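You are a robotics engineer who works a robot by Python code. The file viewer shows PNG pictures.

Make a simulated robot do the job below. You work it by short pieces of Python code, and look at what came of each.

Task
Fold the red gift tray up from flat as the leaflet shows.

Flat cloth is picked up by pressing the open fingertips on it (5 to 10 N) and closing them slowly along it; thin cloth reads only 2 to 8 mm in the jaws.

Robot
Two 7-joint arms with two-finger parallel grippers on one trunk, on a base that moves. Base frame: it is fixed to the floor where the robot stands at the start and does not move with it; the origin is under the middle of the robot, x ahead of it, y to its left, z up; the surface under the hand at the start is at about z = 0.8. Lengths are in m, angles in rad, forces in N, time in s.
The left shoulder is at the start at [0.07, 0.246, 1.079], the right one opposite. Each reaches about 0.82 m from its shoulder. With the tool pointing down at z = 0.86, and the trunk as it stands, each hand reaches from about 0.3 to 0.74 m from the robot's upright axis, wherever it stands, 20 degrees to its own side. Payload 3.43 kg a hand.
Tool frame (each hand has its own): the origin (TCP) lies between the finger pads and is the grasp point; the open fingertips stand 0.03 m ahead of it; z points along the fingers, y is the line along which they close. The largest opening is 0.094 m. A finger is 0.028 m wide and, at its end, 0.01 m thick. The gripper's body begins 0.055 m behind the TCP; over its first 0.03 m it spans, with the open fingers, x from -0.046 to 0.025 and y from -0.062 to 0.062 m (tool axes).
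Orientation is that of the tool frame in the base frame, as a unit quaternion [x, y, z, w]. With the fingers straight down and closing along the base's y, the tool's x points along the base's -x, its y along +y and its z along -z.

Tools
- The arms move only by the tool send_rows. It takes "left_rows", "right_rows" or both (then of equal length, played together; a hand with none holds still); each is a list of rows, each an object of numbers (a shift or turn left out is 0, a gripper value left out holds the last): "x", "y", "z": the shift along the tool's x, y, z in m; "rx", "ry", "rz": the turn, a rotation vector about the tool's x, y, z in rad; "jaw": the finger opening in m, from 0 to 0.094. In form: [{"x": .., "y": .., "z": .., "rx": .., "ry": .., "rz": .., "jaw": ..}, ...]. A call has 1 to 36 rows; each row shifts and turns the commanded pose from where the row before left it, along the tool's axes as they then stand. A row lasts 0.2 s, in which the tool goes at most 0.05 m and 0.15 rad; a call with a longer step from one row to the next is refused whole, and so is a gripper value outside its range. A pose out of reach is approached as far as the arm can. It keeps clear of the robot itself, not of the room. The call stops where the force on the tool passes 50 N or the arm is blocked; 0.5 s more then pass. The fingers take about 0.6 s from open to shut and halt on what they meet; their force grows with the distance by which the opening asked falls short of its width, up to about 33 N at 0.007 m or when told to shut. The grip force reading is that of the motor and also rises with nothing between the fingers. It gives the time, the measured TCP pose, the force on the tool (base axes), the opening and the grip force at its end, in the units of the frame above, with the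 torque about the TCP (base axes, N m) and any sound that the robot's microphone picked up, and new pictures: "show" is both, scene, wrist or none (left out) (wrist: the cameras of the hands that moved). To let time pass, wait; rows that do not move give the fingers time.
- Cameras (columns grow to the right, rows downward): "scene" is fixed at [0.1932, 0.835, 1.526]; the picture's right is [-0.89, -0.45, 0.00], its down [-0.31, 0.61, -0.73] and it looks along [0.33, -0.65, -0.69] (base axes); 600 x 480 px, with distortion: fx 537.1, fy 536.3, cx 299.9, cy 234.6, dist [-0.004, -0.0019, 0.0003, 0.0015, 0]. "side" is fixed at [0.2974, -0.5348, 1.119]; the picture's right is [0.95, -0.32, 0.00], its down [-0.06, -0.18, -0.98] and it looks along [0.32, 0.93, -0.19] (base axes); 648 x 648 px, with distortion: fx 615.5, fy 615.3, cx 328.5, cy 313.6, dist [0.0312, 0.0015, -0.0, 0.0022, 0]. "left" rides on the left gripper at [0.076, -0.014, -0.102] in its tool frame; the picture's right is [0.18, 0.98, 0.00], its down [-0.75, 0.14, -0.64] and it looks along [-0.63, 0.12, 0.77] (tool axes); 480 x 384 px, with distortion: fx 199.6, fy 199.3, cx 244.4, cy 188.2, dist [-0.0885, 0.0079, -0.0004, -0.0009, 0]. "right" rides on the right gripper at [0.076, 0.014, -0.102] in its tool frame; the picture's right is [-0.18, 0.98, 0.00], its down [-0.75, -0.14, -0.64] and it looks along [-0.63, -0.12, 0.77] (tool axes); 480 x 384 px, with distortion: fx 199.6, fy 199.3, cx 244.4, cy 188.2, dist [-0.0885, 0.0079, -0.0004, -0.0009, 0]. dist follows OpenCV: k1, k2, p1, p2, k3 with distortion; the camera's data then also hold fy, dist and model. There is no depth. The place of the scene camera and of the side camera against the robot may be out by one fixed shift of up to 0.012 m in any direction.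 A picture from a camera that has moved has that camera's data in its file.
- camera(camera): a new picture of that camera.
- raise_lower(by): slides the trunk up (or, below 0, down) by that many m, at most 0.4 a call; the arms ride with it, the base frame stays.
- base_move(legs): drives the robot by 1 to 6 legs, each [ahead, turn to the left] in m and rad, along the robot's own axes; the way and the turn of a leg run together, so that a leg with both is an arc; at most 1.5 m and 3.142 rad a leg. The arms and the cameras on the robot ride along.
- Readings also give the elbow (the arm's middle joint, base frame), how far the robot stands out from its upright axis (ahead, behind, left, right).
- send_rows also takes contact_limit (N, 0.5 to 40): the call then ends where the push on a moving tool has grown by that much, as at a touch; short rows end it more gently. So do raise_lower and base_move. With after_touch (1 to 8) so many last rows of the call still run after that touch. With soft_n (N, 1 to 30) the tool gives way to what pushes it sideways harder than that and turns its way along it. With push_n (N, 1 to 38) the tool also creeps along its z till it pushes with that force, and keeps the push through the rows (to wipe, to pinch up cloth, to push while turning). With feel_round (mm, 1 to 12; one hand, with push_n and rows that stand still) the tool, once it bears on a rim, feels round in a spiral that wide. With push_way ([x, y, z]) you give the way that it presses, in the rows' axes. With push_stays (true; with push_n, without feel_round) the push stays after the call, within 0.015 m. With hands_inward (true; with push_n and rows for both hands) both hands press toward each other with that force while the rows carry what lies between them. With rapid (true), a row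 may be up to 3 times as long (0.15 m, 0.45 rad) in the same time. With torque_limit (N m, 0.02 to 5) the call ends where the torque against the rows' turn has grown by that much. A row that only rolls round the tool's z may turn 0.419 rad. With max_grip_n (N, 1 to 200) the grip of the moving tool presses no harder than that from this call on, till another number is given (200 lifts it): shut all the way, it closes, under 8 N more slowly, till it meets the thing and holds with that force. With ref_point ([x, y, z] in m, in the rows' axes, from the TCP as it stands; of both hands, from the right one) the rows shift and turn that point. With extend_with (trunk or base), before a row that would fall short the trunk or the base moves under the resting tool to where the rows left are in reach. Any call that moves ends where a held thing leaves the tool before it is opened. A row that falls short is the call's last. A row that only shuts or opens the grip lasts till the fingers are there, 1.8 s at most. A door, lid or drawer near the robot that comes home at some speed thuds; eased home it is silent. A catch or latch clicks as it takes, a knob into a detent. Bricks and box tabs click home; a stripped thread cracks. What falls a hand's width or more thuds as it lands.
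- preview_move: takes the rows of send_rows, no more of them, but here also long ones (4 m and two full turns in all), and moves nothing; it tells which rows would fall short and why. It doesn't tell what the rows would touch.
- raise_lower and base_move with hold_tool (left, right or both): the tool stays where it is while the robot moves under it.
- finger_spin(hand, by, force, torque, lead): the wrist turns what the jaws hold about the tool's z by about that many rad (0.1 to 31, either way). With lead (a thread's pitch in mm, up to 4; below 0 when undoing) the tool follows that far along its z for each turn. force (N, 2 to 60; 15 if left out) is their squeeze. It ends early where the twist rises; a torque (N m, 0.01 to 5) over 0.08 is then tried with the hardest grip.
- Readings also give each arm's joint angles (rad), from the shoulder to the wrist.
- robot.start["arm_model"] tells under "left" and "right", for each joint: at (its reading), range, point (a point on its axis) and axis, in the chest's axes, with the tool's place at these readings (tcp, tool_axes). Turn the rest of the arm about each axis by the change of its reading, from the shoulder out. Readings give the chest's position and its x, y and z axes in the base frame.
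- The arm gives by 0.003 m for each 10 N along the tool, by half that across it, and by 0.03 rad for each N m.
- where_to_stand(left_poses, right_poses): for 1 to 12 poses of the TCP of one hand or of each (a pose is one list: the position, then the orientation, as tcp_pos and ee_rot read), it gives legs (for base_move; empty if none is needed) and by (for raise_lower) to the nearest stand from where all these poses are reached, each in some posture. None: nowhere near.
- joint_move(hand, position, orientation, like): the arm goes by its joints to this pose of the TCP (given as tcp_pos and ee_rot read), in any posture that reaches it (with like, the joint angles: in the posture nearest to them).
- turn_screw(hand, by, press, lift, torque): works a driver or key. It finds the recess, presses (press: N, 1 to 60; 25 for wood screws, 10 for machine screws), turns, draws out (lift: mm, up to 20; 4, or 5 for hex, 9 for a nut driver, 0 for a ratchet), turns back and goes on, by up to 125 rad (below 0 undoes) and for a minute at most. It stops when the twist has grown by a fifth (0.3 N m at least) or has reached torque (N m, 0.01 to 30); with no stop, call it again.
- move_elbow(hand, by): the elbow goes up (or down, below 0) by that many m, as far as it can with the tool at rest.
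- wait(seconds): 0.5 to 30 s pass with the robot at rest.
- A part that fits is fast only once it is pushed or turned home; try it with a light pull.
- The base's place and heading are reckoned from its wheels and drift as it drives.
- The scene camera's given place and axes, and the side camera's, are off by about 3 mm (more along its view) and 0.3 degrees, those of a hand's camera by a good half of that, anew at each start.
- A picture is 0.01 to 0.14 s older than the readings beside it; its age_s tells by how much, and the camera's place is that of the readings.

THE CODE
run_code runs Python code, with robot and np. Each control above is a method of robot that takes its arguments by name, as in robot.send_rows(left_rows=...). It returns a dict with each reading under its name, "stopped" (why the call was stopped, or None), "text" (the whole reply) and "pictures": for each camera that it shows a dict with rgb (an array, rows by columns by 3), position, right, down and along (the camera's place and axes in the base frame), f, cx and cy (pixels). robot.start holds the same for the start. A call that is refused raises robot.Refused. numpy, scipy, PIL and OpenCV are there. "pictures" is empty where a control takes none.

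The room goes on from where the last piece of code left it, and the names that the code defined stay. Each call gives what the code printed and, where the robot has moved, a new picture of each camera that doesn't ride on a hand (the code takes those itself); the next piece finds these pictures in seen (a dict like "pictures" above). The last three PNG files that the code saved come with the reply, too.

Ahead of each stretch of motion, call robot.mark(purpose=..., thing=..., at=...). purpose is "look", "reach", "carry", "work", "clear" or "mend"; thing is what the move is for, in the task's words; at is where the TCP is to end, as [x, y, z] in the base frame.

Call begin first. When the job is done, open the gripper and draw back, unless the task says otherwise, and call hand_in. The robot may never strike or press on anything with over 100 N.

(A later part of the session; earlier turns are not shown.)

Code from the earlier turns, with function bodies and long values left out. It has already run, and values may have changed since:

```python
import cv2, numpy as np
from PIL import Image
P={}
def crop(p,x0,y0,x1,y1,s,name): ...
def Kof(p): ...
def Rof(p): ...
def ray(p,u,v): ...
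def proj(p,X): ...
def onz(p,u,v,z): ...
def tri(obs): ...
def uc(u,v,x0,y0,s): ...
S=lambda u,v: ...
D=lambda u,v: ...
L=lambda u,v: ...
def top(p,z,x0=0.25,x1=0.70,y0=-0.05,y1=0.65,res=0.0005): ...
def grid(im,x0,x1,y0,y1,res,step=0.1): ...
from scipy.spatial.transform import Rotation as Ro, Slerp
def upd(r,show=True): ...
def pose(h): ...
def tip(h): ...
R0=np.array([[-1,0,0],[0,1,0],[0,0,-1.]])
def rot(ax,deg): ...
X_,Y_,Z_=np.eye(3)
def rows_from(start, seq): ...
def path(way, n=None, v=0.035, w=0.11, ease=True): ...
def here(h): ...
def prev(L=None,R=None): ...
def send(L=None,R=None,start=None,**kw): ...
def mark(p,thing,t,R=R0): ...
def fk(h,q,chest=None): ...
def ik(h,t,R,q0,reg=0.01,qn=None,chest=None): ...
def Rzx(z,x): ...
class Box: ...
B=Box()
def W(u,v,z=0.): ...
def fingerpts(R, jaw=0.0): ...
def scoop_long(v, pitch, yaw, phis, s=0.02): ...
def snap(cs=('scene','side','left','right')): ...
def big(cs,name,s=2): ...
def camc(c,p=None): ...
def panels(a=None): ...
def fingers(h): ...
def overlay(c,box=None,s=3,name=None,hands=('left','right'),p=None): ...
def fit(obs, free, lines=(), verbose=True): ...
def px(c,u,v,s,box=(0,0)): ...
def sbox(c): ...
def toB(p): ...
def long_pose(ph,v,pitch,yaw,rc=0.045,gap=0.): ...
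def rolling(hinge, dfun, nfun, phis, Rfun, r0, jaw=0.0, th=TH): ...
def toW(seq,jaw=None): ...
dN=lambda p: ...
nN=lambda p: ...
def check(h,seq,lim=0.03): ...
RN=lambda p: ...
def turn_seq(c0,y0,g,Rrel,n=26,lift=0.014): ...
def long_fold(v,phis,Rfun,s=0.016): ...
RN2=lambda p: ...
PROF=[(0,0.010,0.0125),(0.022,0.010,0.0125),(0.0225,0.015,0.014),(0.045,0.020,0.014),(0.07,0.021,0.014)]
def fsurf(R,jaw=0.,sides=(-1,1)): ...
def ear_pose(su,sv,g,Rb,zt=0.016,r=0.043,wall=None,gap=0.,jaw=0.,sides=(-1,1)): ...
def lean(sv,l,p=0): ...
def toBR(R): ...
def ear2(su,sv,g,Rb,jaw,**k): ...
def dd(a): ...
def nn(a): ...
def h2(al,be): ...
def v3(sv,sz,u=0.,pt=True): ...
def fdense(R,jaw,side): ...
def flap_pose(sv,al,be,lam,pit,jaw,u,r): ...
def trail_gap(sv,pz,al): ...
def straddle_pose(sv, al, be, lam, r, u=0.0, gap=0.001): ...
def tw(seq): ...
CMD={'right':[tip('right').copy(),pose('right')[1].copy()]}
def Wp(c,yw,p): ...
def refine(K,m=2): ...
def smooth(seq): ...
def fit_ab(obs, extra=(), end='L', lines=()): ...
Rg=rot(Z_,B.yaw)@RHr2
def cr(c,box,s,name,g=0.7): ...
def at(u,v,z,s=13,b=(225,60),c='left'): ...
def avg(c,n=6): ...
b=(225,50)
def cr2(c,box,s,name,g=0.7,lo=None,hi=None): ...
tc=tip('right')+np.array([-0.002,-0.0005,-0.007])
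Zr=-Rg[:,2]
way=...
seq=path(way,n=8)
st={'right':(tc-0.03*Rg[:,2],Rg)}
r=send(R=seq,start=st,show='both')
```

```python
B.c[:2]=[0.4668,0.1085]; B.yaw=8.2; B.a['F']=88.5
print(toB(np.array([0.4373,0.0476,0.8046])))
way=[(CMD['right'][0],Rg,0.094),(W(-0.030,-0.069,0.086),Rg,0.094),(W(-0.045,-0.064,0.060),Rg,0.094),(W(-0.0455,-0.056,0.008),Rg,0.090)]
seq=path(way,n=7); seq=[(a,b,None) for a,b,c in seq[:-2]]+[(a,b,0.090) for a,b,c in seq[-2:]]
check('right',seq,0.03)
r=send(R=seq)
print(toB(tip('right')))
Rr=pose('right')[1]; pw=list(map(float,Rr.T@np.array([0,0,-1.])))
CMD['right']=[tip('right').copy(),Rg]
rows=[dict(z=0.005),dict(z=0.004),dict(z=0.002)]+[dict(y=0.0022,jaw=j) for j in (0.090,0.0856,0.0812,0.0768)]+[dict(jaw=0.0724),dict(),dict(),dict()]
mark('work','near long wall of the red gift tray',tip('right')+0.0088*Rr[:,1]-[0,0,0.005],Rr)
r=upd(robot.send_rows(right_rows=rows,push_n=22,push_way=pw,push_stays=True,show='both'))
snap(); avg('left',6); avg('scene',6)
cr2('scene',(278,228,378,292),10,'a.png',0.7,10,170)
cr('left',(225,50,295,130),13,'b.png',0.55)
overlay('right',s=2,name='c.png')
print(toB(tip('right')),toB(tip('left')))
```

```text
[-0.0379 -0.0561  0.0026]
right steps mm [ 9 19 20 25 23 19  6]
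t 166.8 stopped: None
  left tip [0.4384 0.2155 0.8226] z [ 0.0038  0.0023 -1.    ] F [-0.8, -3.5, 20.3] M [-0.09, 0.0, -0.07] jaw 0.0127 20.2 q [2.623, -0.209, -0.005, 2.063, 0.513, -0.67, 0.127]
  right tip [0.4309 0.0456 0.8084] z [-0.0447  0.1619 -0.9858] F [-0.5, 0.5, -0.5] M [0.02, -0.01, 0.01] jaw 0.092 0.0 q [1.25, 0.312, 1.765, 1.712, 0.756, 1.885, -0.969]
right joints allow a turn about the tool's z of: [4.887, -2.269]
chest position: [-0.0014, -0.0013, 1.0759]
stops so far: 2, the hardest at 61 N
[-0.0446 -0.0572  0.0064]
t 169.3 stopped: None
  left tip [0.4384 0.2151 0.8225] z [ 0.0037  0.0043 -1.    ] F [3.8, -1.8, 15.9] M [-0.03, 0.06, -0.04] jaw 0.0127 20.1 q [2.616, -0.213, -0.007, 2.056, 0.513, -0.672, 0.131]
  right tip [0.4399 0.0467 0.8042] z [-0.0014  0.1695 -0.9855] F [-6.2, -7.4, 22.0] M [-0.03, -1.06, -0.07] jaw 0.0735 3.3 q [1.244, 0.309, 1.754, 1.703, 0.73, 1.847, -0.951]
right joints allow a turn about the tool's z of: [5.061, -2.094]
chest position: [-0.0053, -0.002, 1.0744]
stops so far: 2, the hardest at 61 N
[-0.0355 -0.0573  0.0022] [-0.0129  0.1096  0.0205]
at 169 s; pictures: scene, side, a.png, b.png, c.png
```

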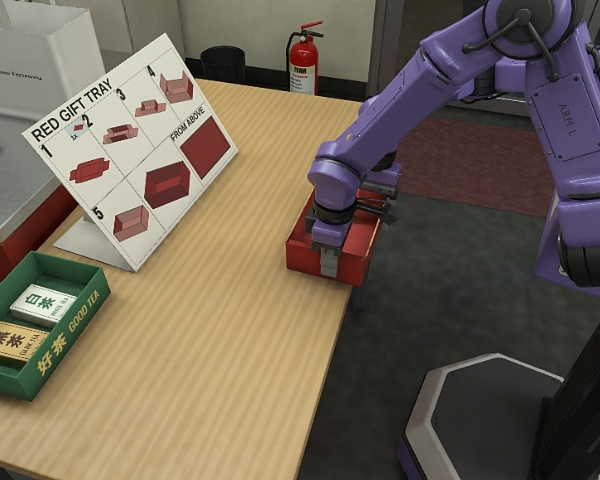

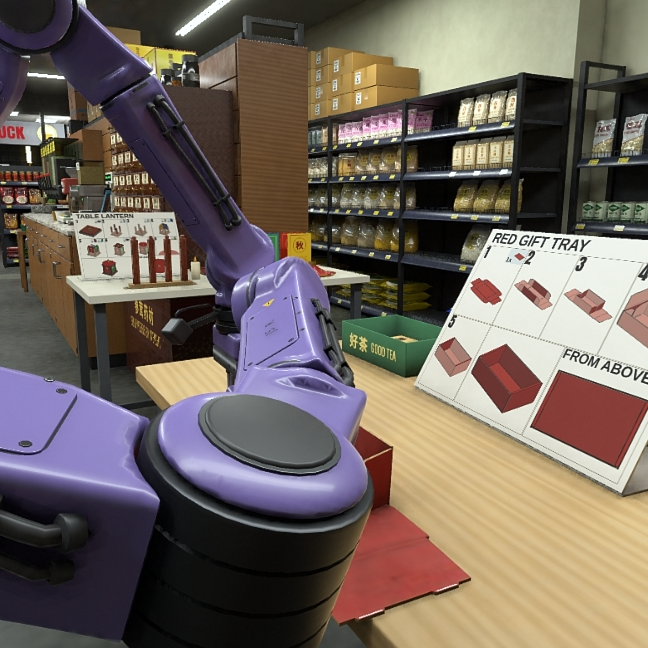

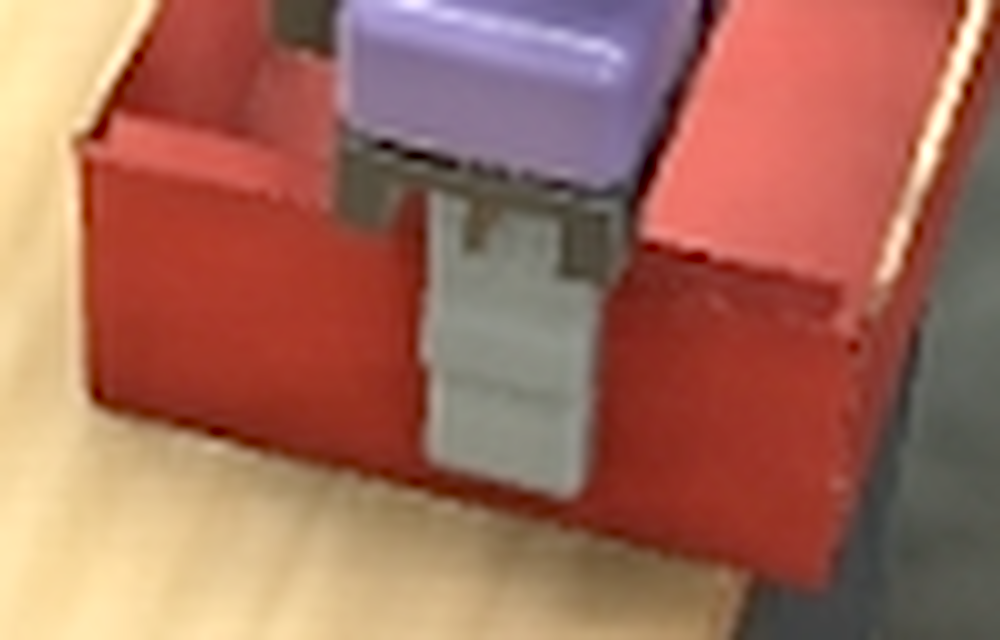

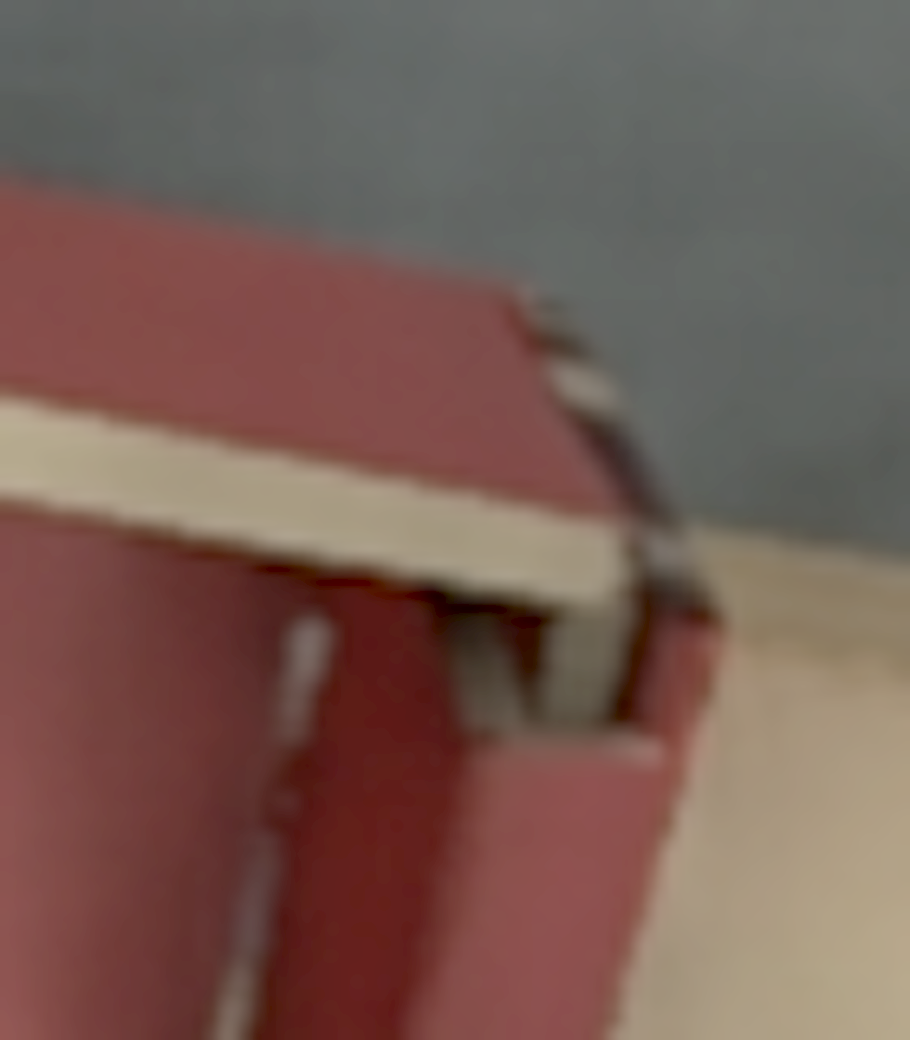

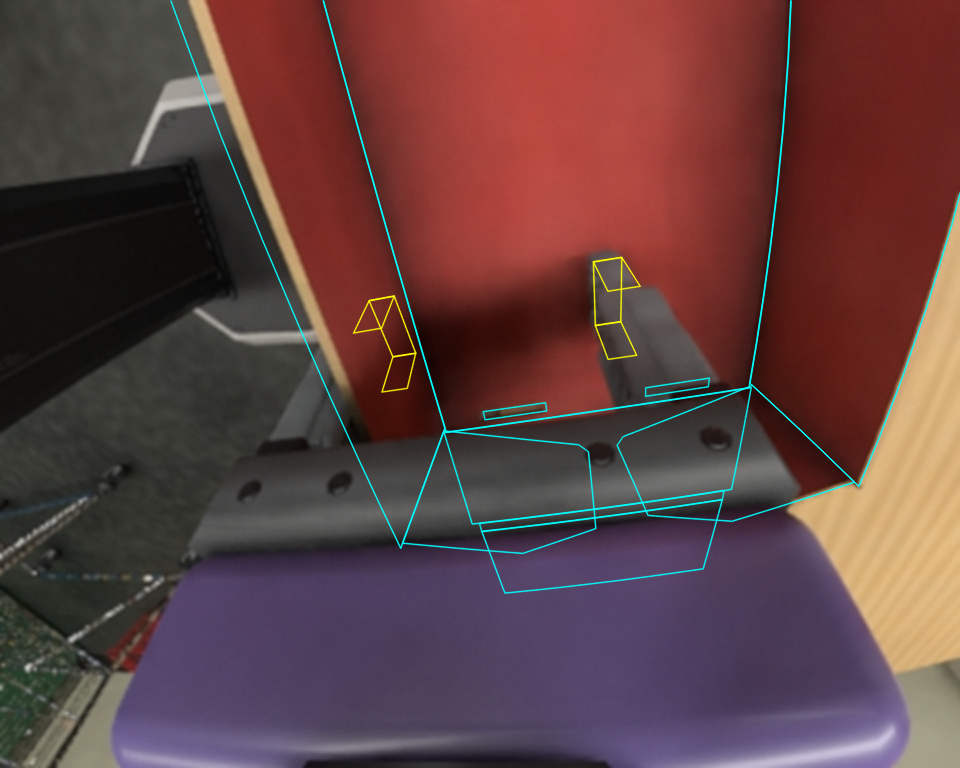

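```python
B.a['N']=89
rows=[dict(z=0.0025) for _ in range(5)]+[dict(),dict()]
mark('work','left inner wall and its tabs',tip('left')-[0,0,0.005],pose('left')[1])
r=upd(robot.send_rows(left_rows=rows,max_grip_n=18,contact_limit=24,show='both'))
snap(); avg('left',6); avg('scene',6)
cr2('scene',(278,228,378,292),10,'a.png',0.7,10,170)
cr('left',(225,50,295,130),13,'b.png',0.55)
print(toB(tip('right')),toB(tip('left')))
```

```text
t 170.9 stopped: None
  left tip [0.4377 0.214  0.8104] z [ 0.0077  0.0046 -1.    ] F [2.4, -4.0, 19.3] M [0.02, 0.01, 0.0] jaw 0.0133 16.9 q [2.585, -0.208, -0.005, 2.058, 0.508, -0.627, 0.112]
  right tip [0.4403 0.0471 0.8043] z [-0.0039  0.1693 -0.9856] F [-5.3, -5.1, 22.4] M [-0.13, -0.91, -0.09] jaw 0.0725 1.2 q [1.246, 0.304, 1.754, 1.696, 0.731, 1.848, -0.953]
left joints allow a turn about the tool's z of: [4.538, -0.349]
chest position: [-0.0056, -0.0021, 1.0744]
stops so far: 2, the hardest at 61 N
[-0.035  -0.057   0.0023] [-0.0137  0.1086  0.0084]
at 171 s; pictures: scene, side, a.png, b.png
```

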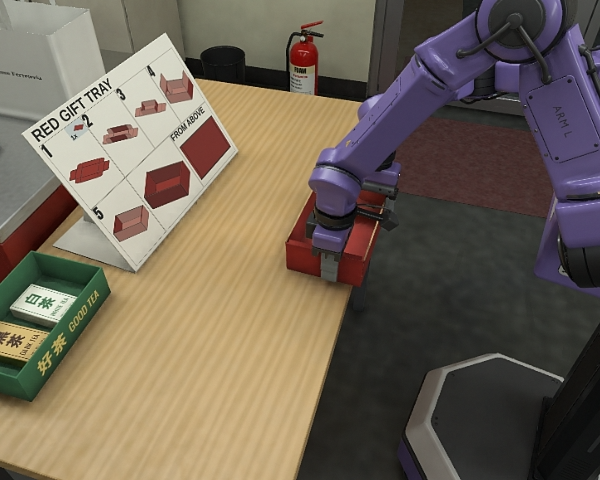

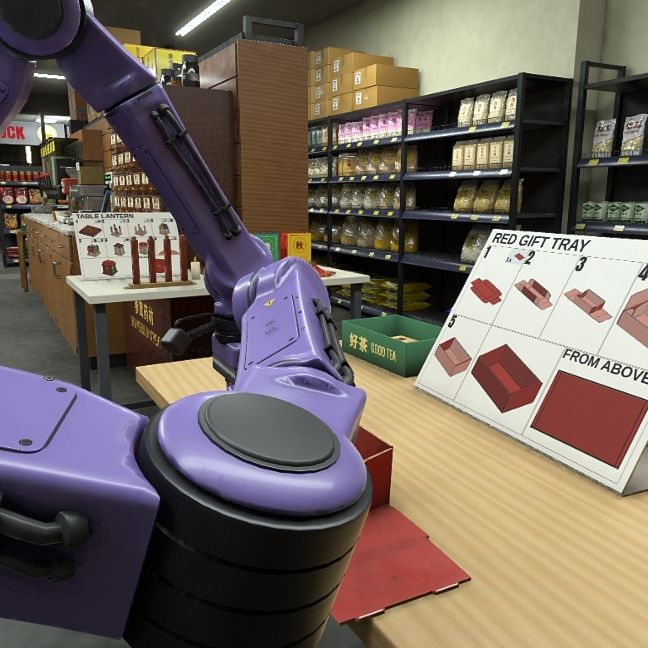

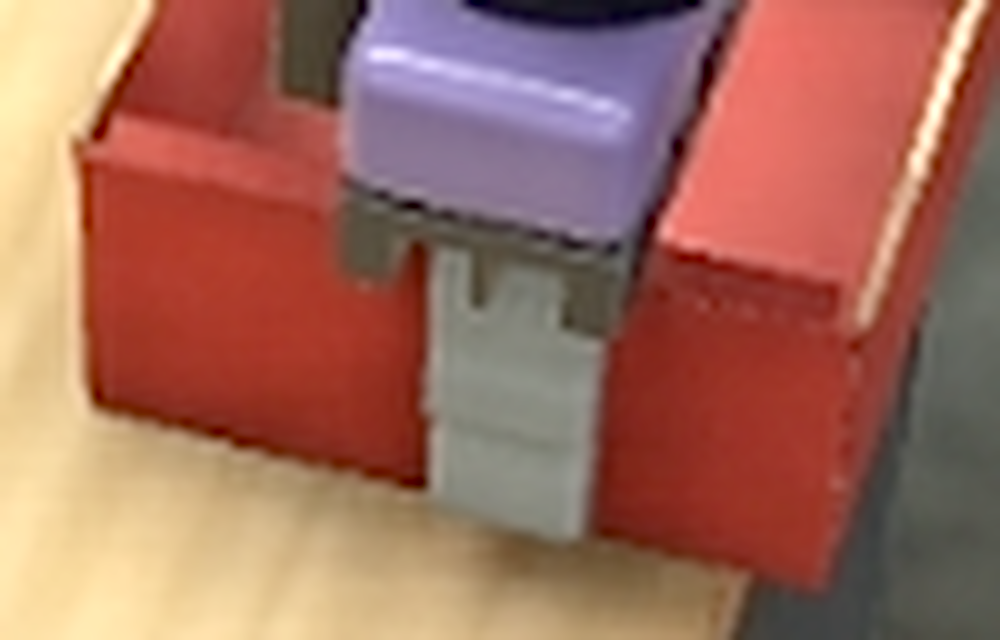

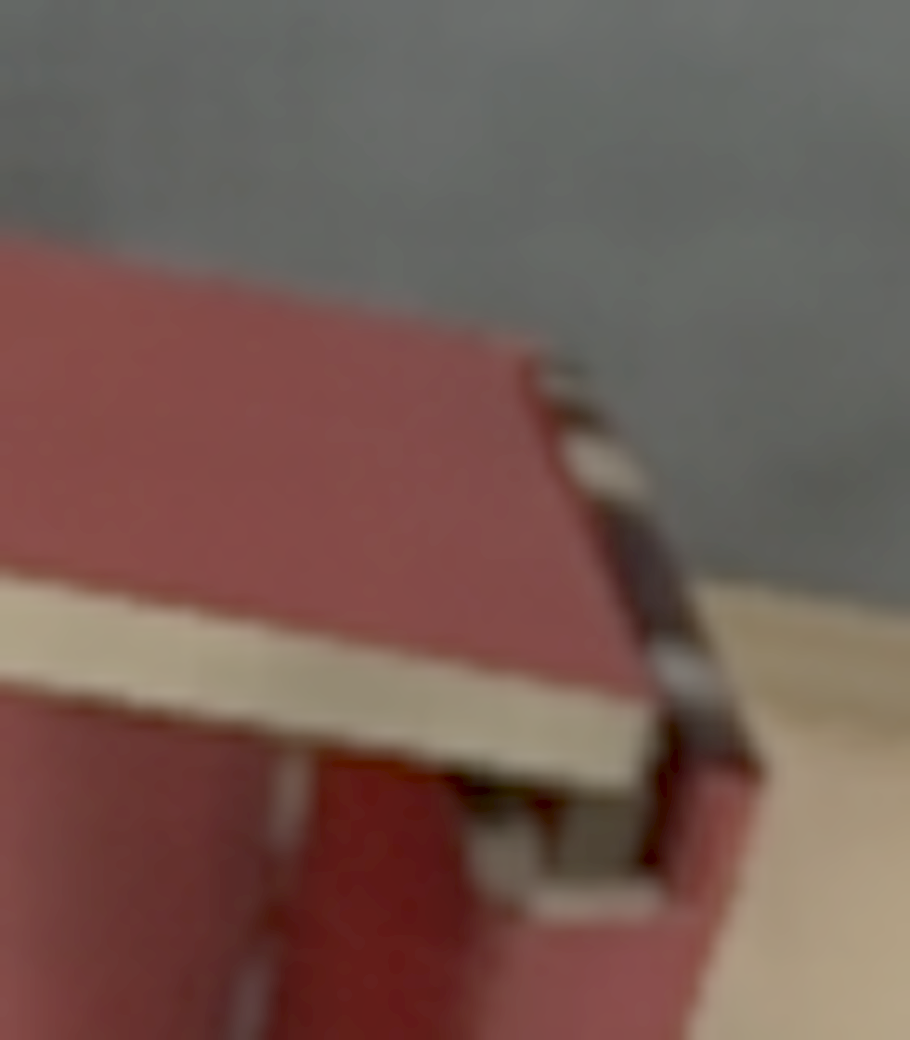

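```python
avg('left',16)
cr2('left',(250,95,292,135),24,'a.png',0.6)
cr2('left',(215,95,295,195),10,'b.png',0.55)
Image.fromarray(P['left']['rgb']).resize((960,768)).save('c.png')
def atu(u,v,uu,s=13,b=(225,50),c='left'):
    pc=camc(c); o,d=ray(pc,*px(c,u,v,s,b)); ob=toB(o); db=toB(o+d)-ob; return np.round((ob+db*(uu-ob[0])/db[0])*1000,1)
print(np.round(toB(camc('left')['position'])*1000,1))
for q in [(0,568),(330,635),(655,705),(0,680),(635,790)]: print('near top',at(*q,0.064,b=(225,50)))
for q in [(765,770),(680,765)]: print('outer top',at(*q,0.064,b=(225,50)))
for q in [(0,230),(535,350)]: print('base edge',at(*q,0.0,b=(225,50)))
for q in [(665,915),(530,918),(480,900),(665,882),(545,882)]: print('strip',atu(*q,-0.064),at(*q,0.064,b=(225,50)))
```

```text
[-90.3  95.1 140.4]
near top [-69.5  92.   64. ]
near top [-69.4 101.4  64. ]
near top [-69.2 111.   64. ]
near top [-66.4  92.4  64. ]
near top [-66.7 111.1  64. ]
outer top [-68.1 114.7  64. ]
outer top [-67.7 112.2  64. ]
base edge [-67.8  87.3   0. ]
base edge [-67.3 113.8   0. ]
strip [-64.  112.5  66.2] [-63.2 113.1  64. ]
strip [-64.  108.2  68.5] [-62.3 109.1  64. ]
strip [-64.  106.8  67.9] [-62.6 107.4  64. ]
strip [-64.  112.9  63.4] [-64.2 112.8  64. ]
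strip [-64.  109.   65.4] [-63.5 109.2  64. ]
at 171 s; pictures: a.png, b.png, c.png
```

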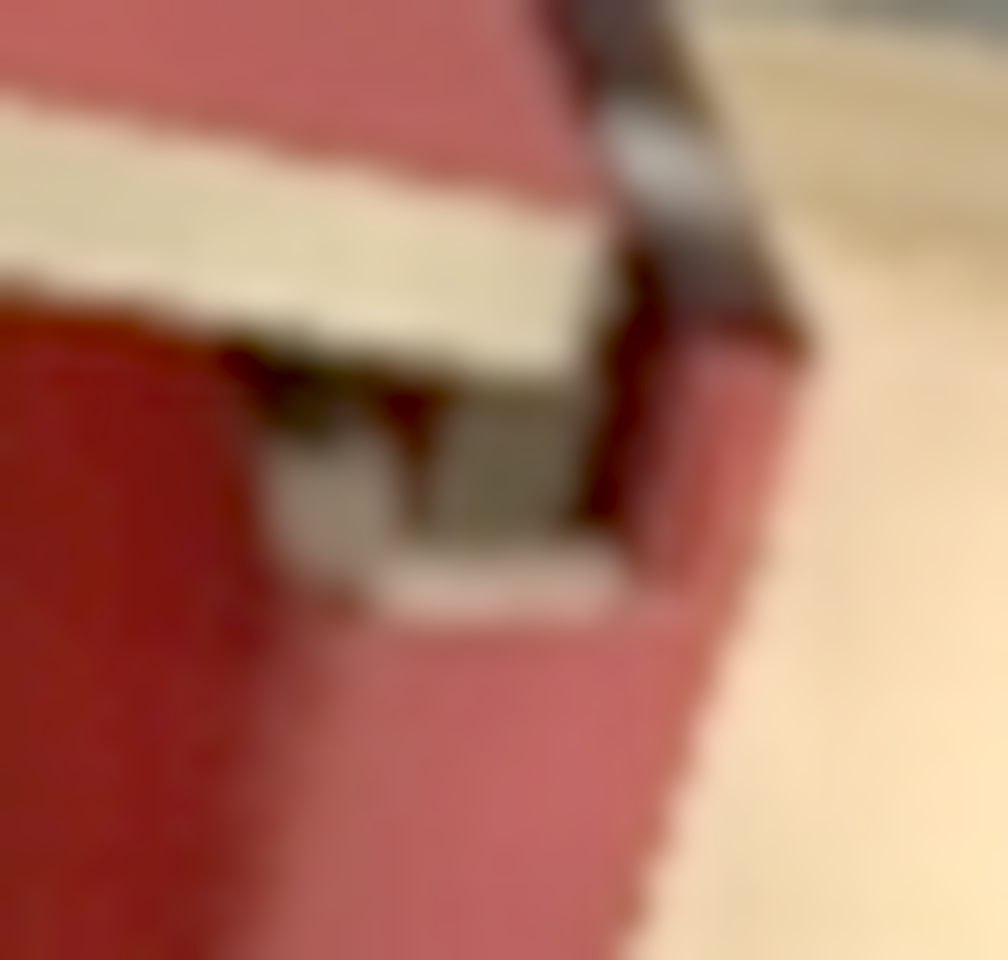

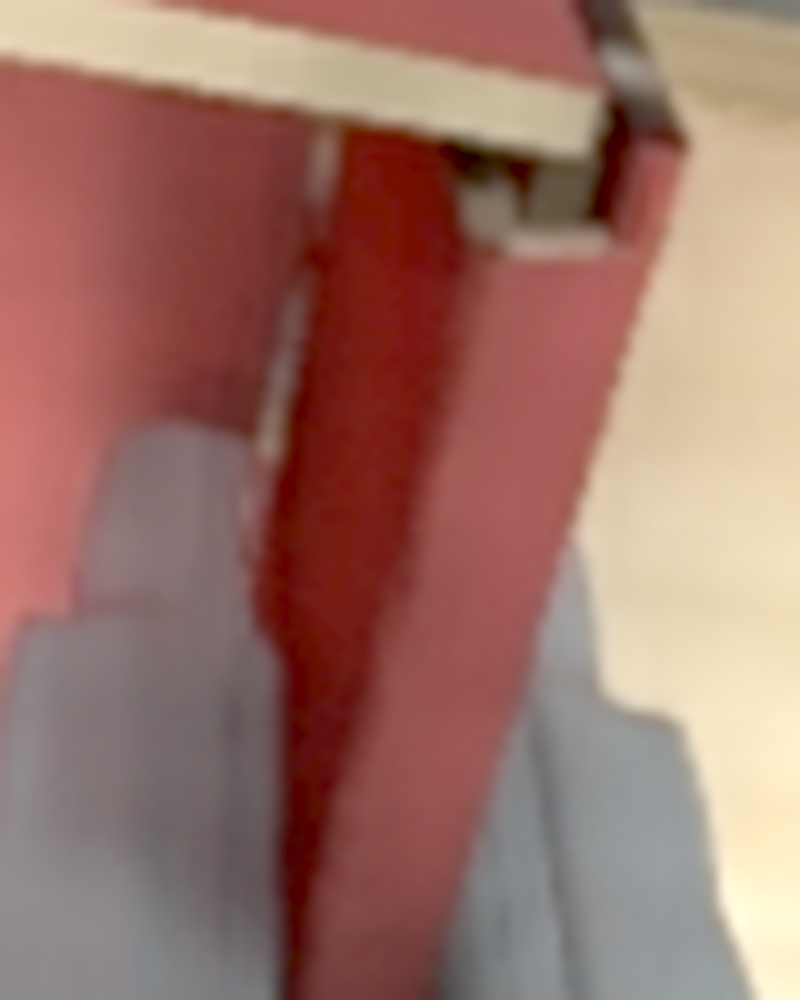

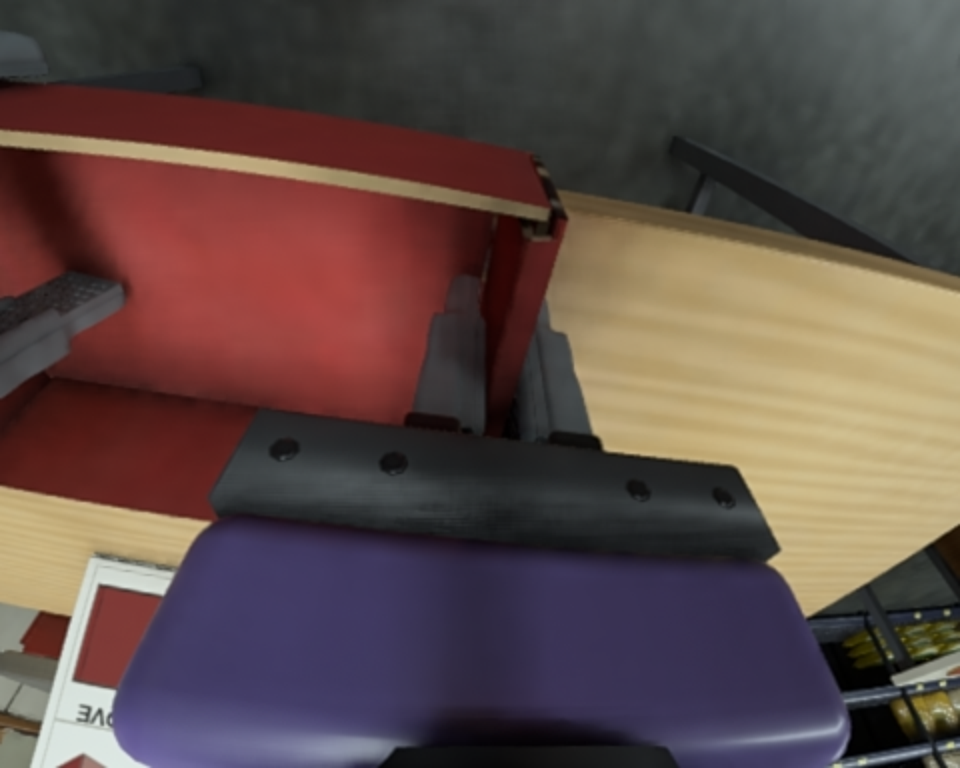

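```python
t0=toB(tip('left')); Rm=pose('left')[1]
tcm=t0+np.array([0,0.0005,-0.008])
U=t0[0]; v0=t0[1]
Rb=toBR(Rm)
def L_(l): return rot(X_,l)@Rb      # body toward -v
print(L_(7)[:,2])
seqb=[(np.array([U,v0+0.0003,0.004]),L_(0),None),(np.array([U,v0+0.0005,0.009]),L_(0.5),None),(np.array([U,v0+0.0018,0.011]),L_(3),None),(np.array([U,v0+0.0034,0.011]),L_(5.5),0.018),(np.array([U,v0+0.0044,0.010]),L_(7),None),(np.array([U,v0+0.0044,0.008]),L_(7),None),(np.array([U,v0+0.0044,0.007]),L_(7),None),(np.array([U,v0+0.0044,0.007]),L_(7),None),(np.array([U,v0+0.0044,0.007]),L_(7),None)]
seq=tw(seqb)
mark('work','left inner wall and its tabs',seq[-1][0],seq[-1][1])
r=send(L=seq,start={'left':(W(*tcm)-0.03*Rm[:,2],Rm)},max_grip_n=6,show='both')
snap(); avg('left',8); avg('scene',6)
cr2('scene',(278,228,378,292),10,'a.png',0.7,10,170)
cr2('left',(215,75,305,185),10,'b.png',0.55)
print(toB(tip('left')))
```

```text
[ 0.0083  0.1253 -0.9921]
t 173.4 stopped: None
  left tip [0.4362 0.2186 0.8108] z [-0.0147  0.1171 -0.993 ] F [1.5, -0.4, 3.3] M [-0.16, -0.01, -0.01] jaw 0.0188 3.0 q [2.567, -0.084, 0.112, 2.039, -0.028, -0.656, 0.625]
  right tip [0.4398 0.0491 0.8033] z [-0.007   0.1691 -0.9856] F [-3.6, -2.4, 20.7] M [-0.13, -0.81, -0.05] jaw 0.0725 0.4 q [1.243, 0.304, 1.752, 1.693, 0.733, 1.845, -0.956]
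left joints allow a turn about the tool's z of: [4.712, -0.873]
chest position: [-0.0025, -0.0005, 1.0771]
stops so far: 2, the hardest at 61 N
[-0.0146  0.1134  0.0088]
at 173 s; pictures: scene, side, a.png, b.png
```

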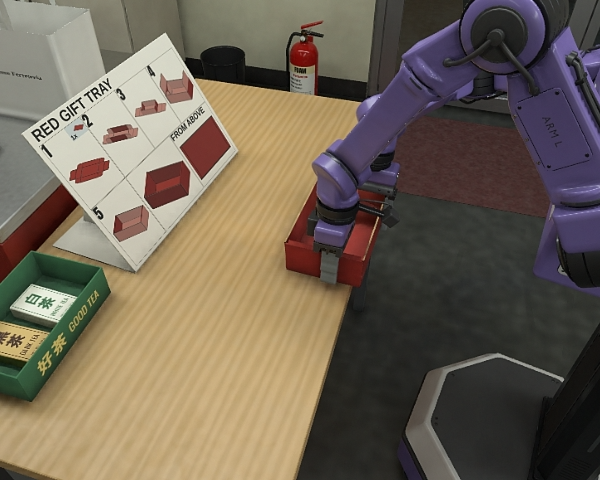

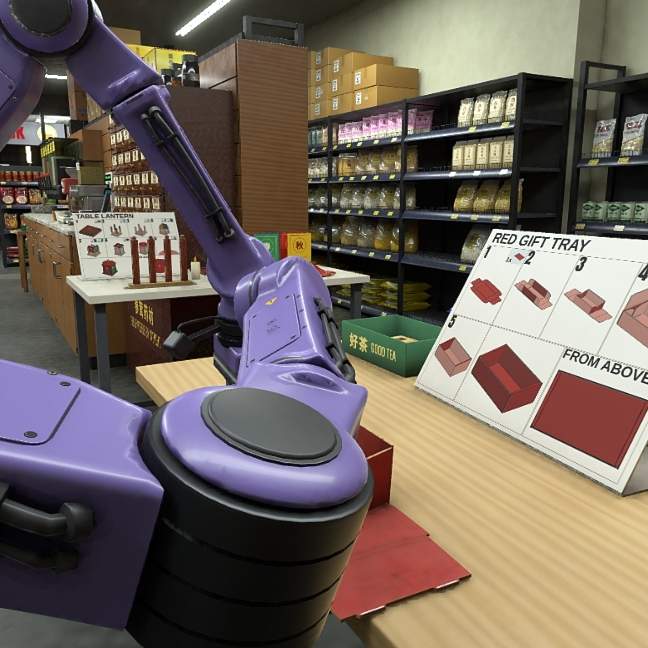

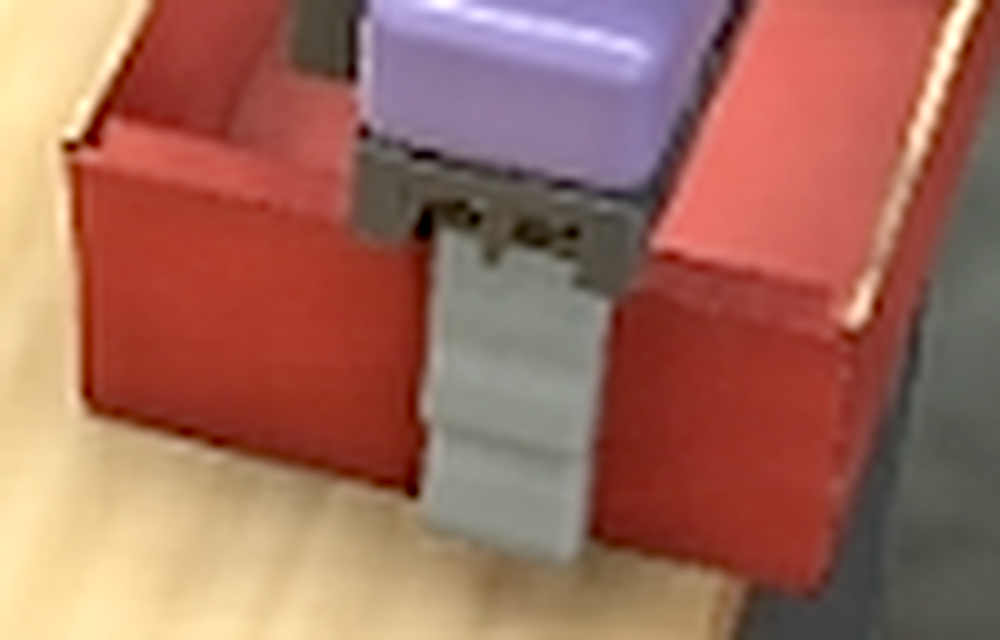

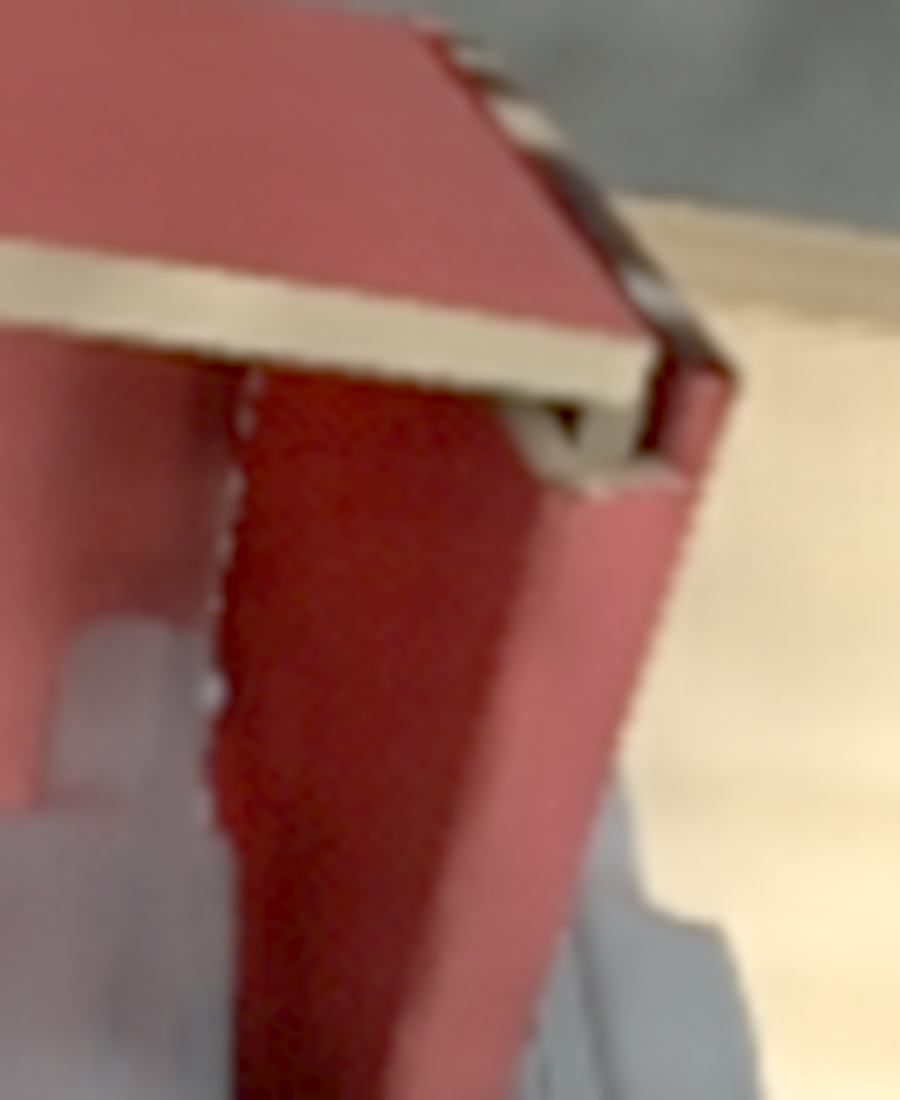

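```python
kw=dict(s=10,b=(215,75))
print(np.round(toB(camc('left')['position'])*1000,1))
print('base corner',at(435,20,0.0,**kw))
for q in [(262,375),(238,520),(222,690)]: print('inner bottom',at(*q,0.002,**kw))
for q in [(245,375),(222,520),(200,690)]: print('light edge',at(*q,0.002,**kw))
for q in [(742,378),(685,372)]: print('outer top',at(*q,0.064,**kw))
for q in [(685,482),(590,497),(545,480),(660,455),(575,465)]: print('strip',atu(*q,-0.064,**kw),at(*q,0.064,**kw))
for q in [(660,345),(645,405),(0,235)]: print('near top',at(*q,0.064,**kw))
cr2('left',(255,103,295,138),25,'a.png',0.6)
cr2('left',(220,105,260,160),18,'b.png',0.5)
Image.fromarray(P['left']['rgb']).resize((960,768)).save('c.png')
```

```text
[-91.   83.8 139.1]
base corner [-67.6 113.9   0. ]
inner bottom [-43.5 106.8   2. ]
inner bottom [-32.7 107.    2. ]
inner bottom [-18.8 108.1   2. ]
light edge [-43.3 105.6   2. ]
light edge [-32.5 105.8   2. ]
light edge [-18.6 106.4   2. ]
outer top [-67.8 115.2  64. ]
outer top [-67.7 112.8  64. ]
strip [-64.  113.5  65.9] [-63.3 114.2  64. ]
strip [-64.  108.7  69. ] [-62.1 110.5  64. ]
strip [-64.  107.1  68. ] [-62.5 108.4  64. ]
strip [-64.  113.1  63.3] [-64.2 112.8  64. ]
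strip [-64.  108.8  65.9] [-63.3 109.5  64. ]
near top [-68.5 111.5  64. ]
near top [-66.1 111.6  64. ]
near top [-68.7  86.1  64. ]
at 173 s; pictures: a.png, b.png, c.png
```

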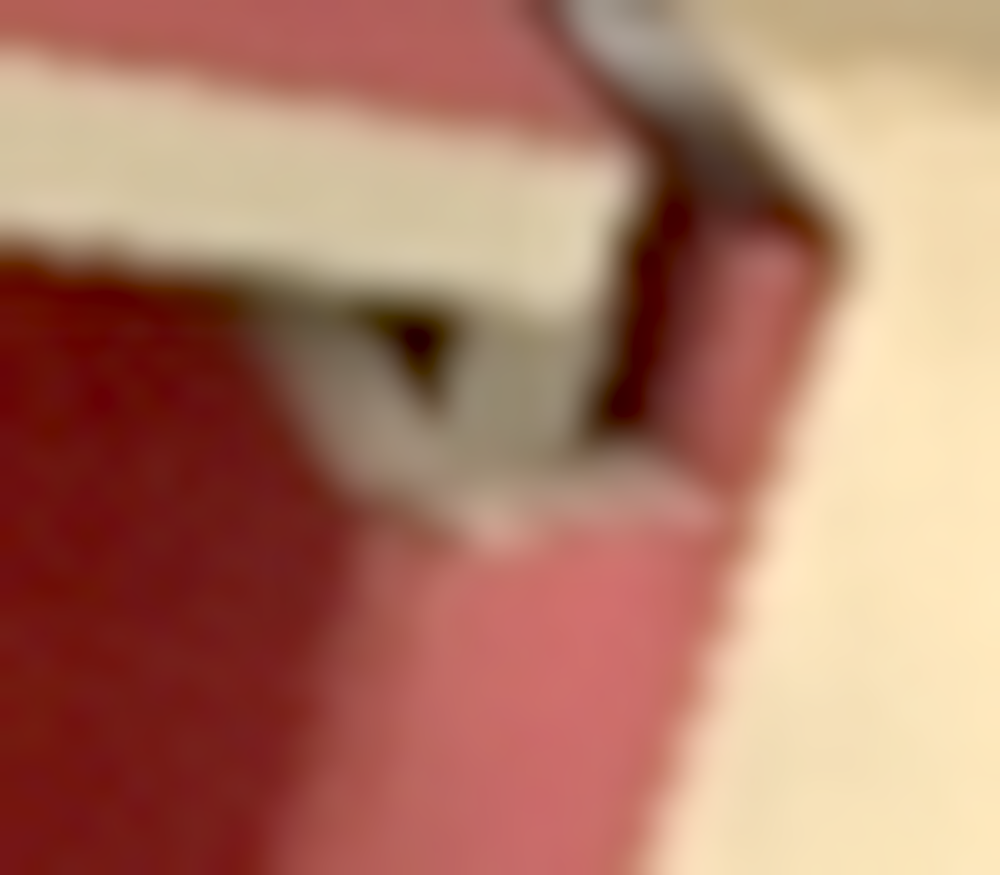

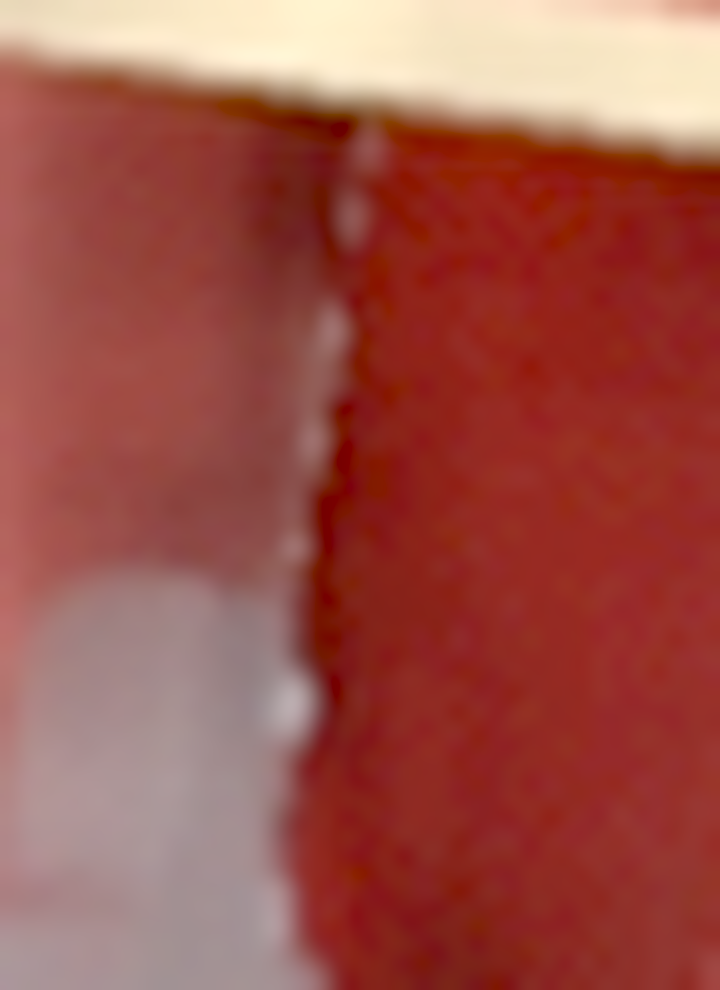

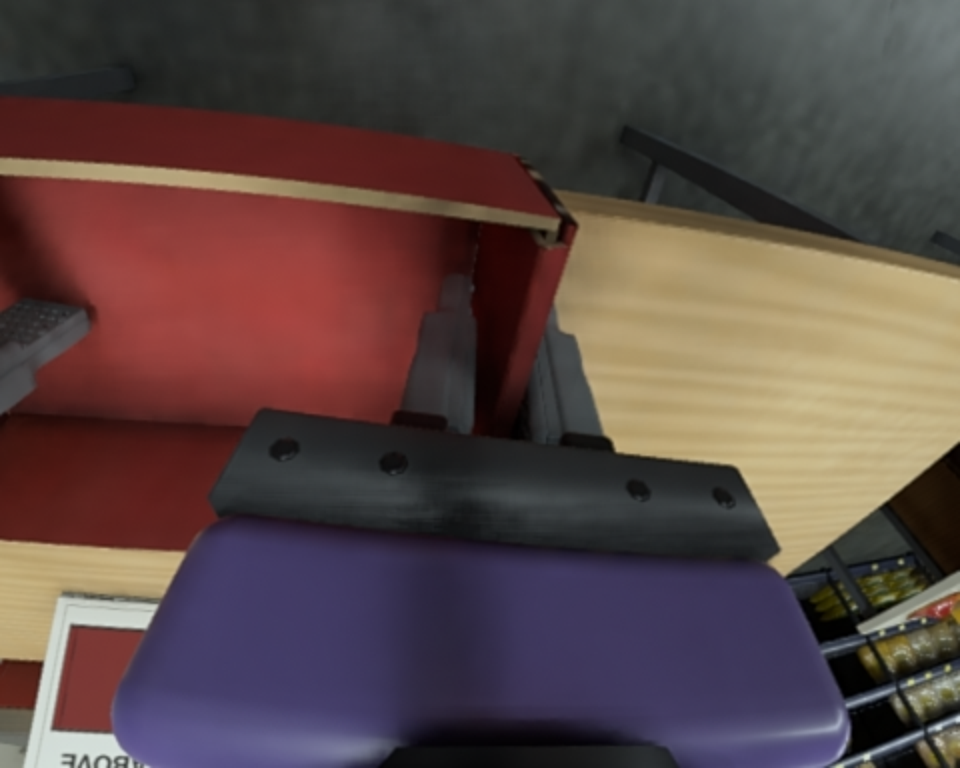

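```python
pc=P['left']; pL,RL=pose('left')
for q in [(262,410),(400,424),(490,436),(600,448),(735,465)]:
    o,d=ray(pc,q[0]/2,q[1]/2); ot=RL.T@(o-pL); dt=RL.T@d
    print(q,np.round((ot+dt*(-0.055-ot[2])/dt[2])*1000,1))
print(np.round(RL.T@(pc['position']-pL)*1000,1))
cr2('left',(180,170,320,250),7,'a.png',0.5)
avg('scene',8); cr2('scene',(295,160,405,290),8,'b.png',0.6)
avg('right',2); Image.fromarray(P['right']['rgb']).resize((960,768)).save('c.png')
print(PROF)
```

```text
(262, 410) [ 21.6 -43.6 -55. ]
(400, 424) [ 22.8 -19.4 -55. ]
(490, 436) [ 22.7  -3.3 -55. ]
(600, 448) [ 23.   17.7 -55. ]
(735, 465) [ 22.5  47.6 -55. ]
[  76.1  -13.5 -103. ]
[(0, 0.01, 0.0125), (0.022, 0.01, 0.0125), (0.0225, 0.015, 0.014), (0.045, 0.02, 0.014), (0.07, 0.021, 0.014)]
at 173 s; pictures: a.png, b.png, c.png
```

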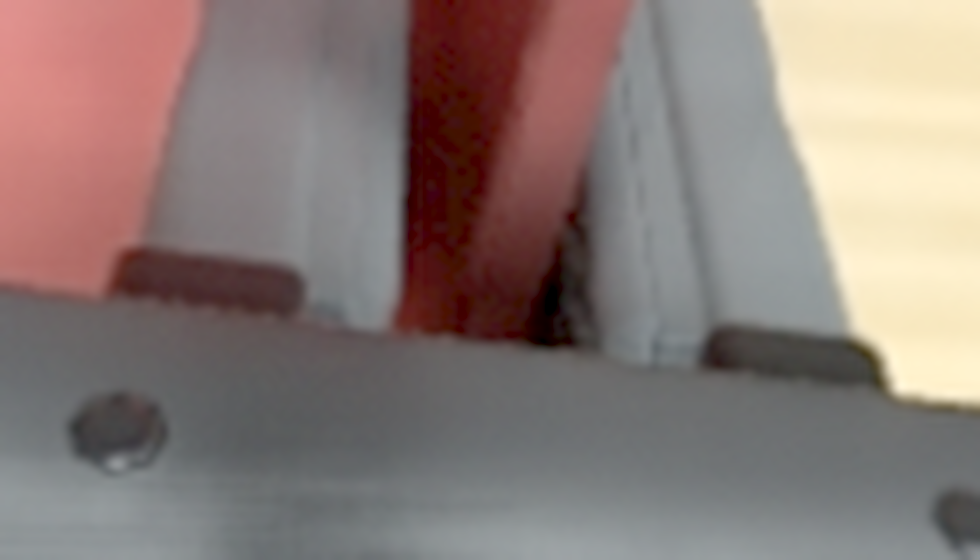

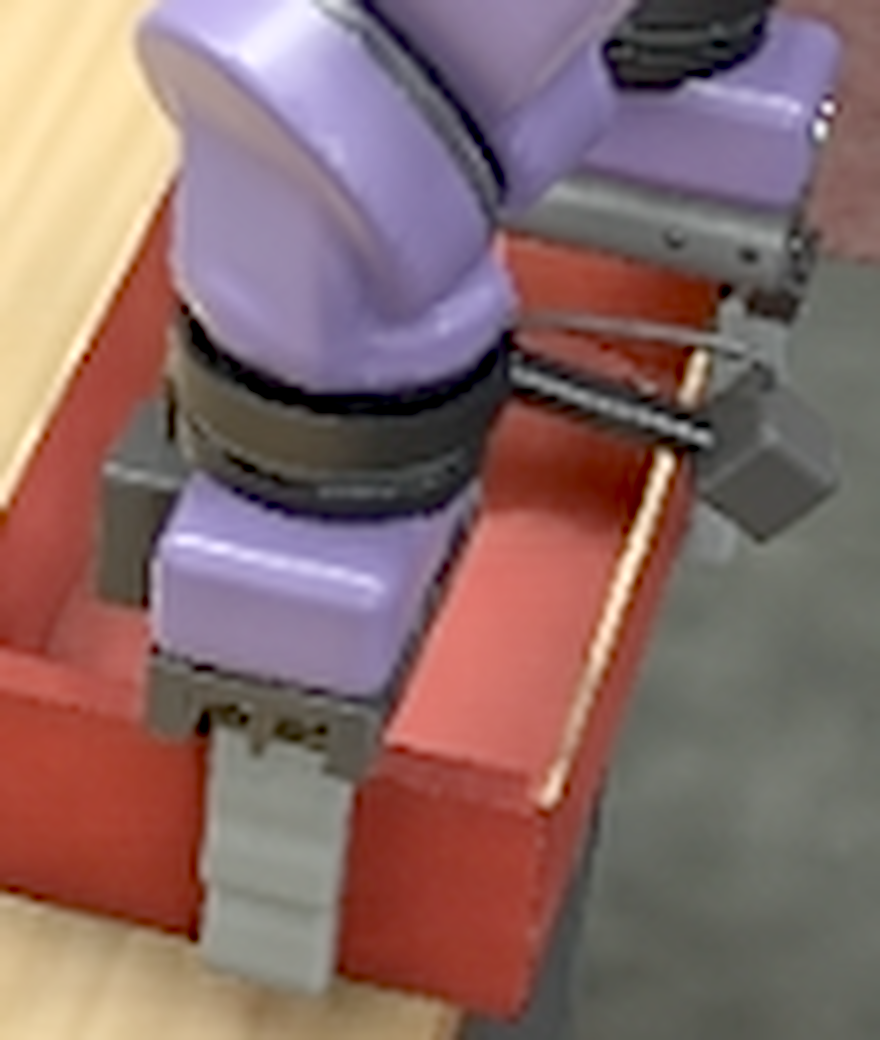

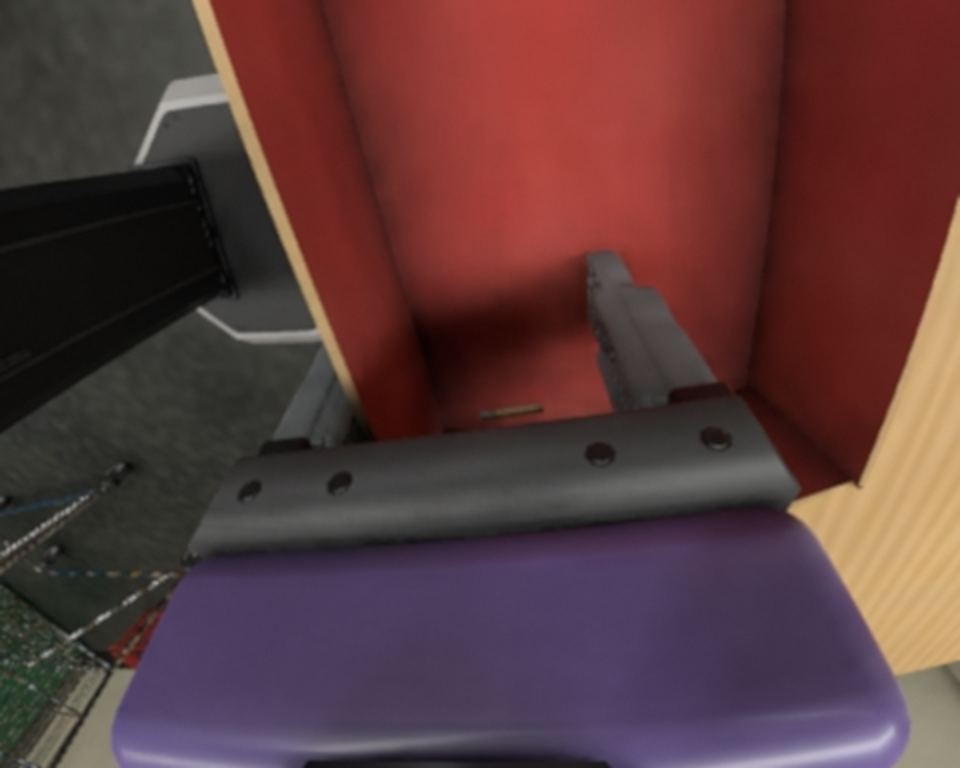

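```python
t0=toB(tip('left')); Rm=pose('left')[1]; Rb7=toBR(Rm)
def hp(p): p=np.radians(p); return 0.085*np.cos(p)-0.023*np.sin(p)
seqb=[]
for f in [0.06,0.18,0.32,0.46,0.60,0.74,0.87,0.96,1.0]:
    p=42*f; l=7-5*f
    z=max(0.009+0.0125*np.sin(np.radians(p))+0.008*f**2,0.074-hp(p))
    v=t0[1]+(0.110-t0[1])*f
    seqb.append((np.array([t0[0]+(0.040-t0[0])*f,v,z]),rot(X_,l)@rot(Y_,-p)@R0,0.010 if f<0.1 else None))
for s_ in seqb: print(np.round(s_[0],4),np.round(s_[1][:,2],3))
print(np.degrees(Ro.from_matrix(Rb7.T@seqb[0][1]).as_rotvec()))
seq=tw(seqb); check('left',seq,0.012)
print(robot.preview_move(left_rows=rows_from(pose('left'),seq))['text'])
```

```text
[-0.0113  0.1132  0.0096] [ 0.044  0.117 -0.992]
[-0.0048  0.1128  0.0109] [ 0.132  0.105 -0.986]
[0.0029 0.1123 0.0127] [ 0.232  0.092 -0.968]
[0.0105 0.1118 0.0148] [ 0.331  0.077 -0.941]
[0.0182 0.1113 0.0172] [ 0.426  0.063 -0.903]
[0.0258 0.1109 0.0198] [ 0.516  0.049 -0.855]
[0.0329 0.1104 0.0225] [ 0.595  0.037 -0.803]
[0.0378 0.1101 0.0245] [ 0.647  0.029 -0.762]
[0.04   0.11   0.0262] [ 0.669  0.026 -0.743]
[ 0.0825 -2.3976  0.3122]
left steps mm [3 7 8 8 8 8 8 5 3]
every row is in reach
at 173 s; pictures: scene, side
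```

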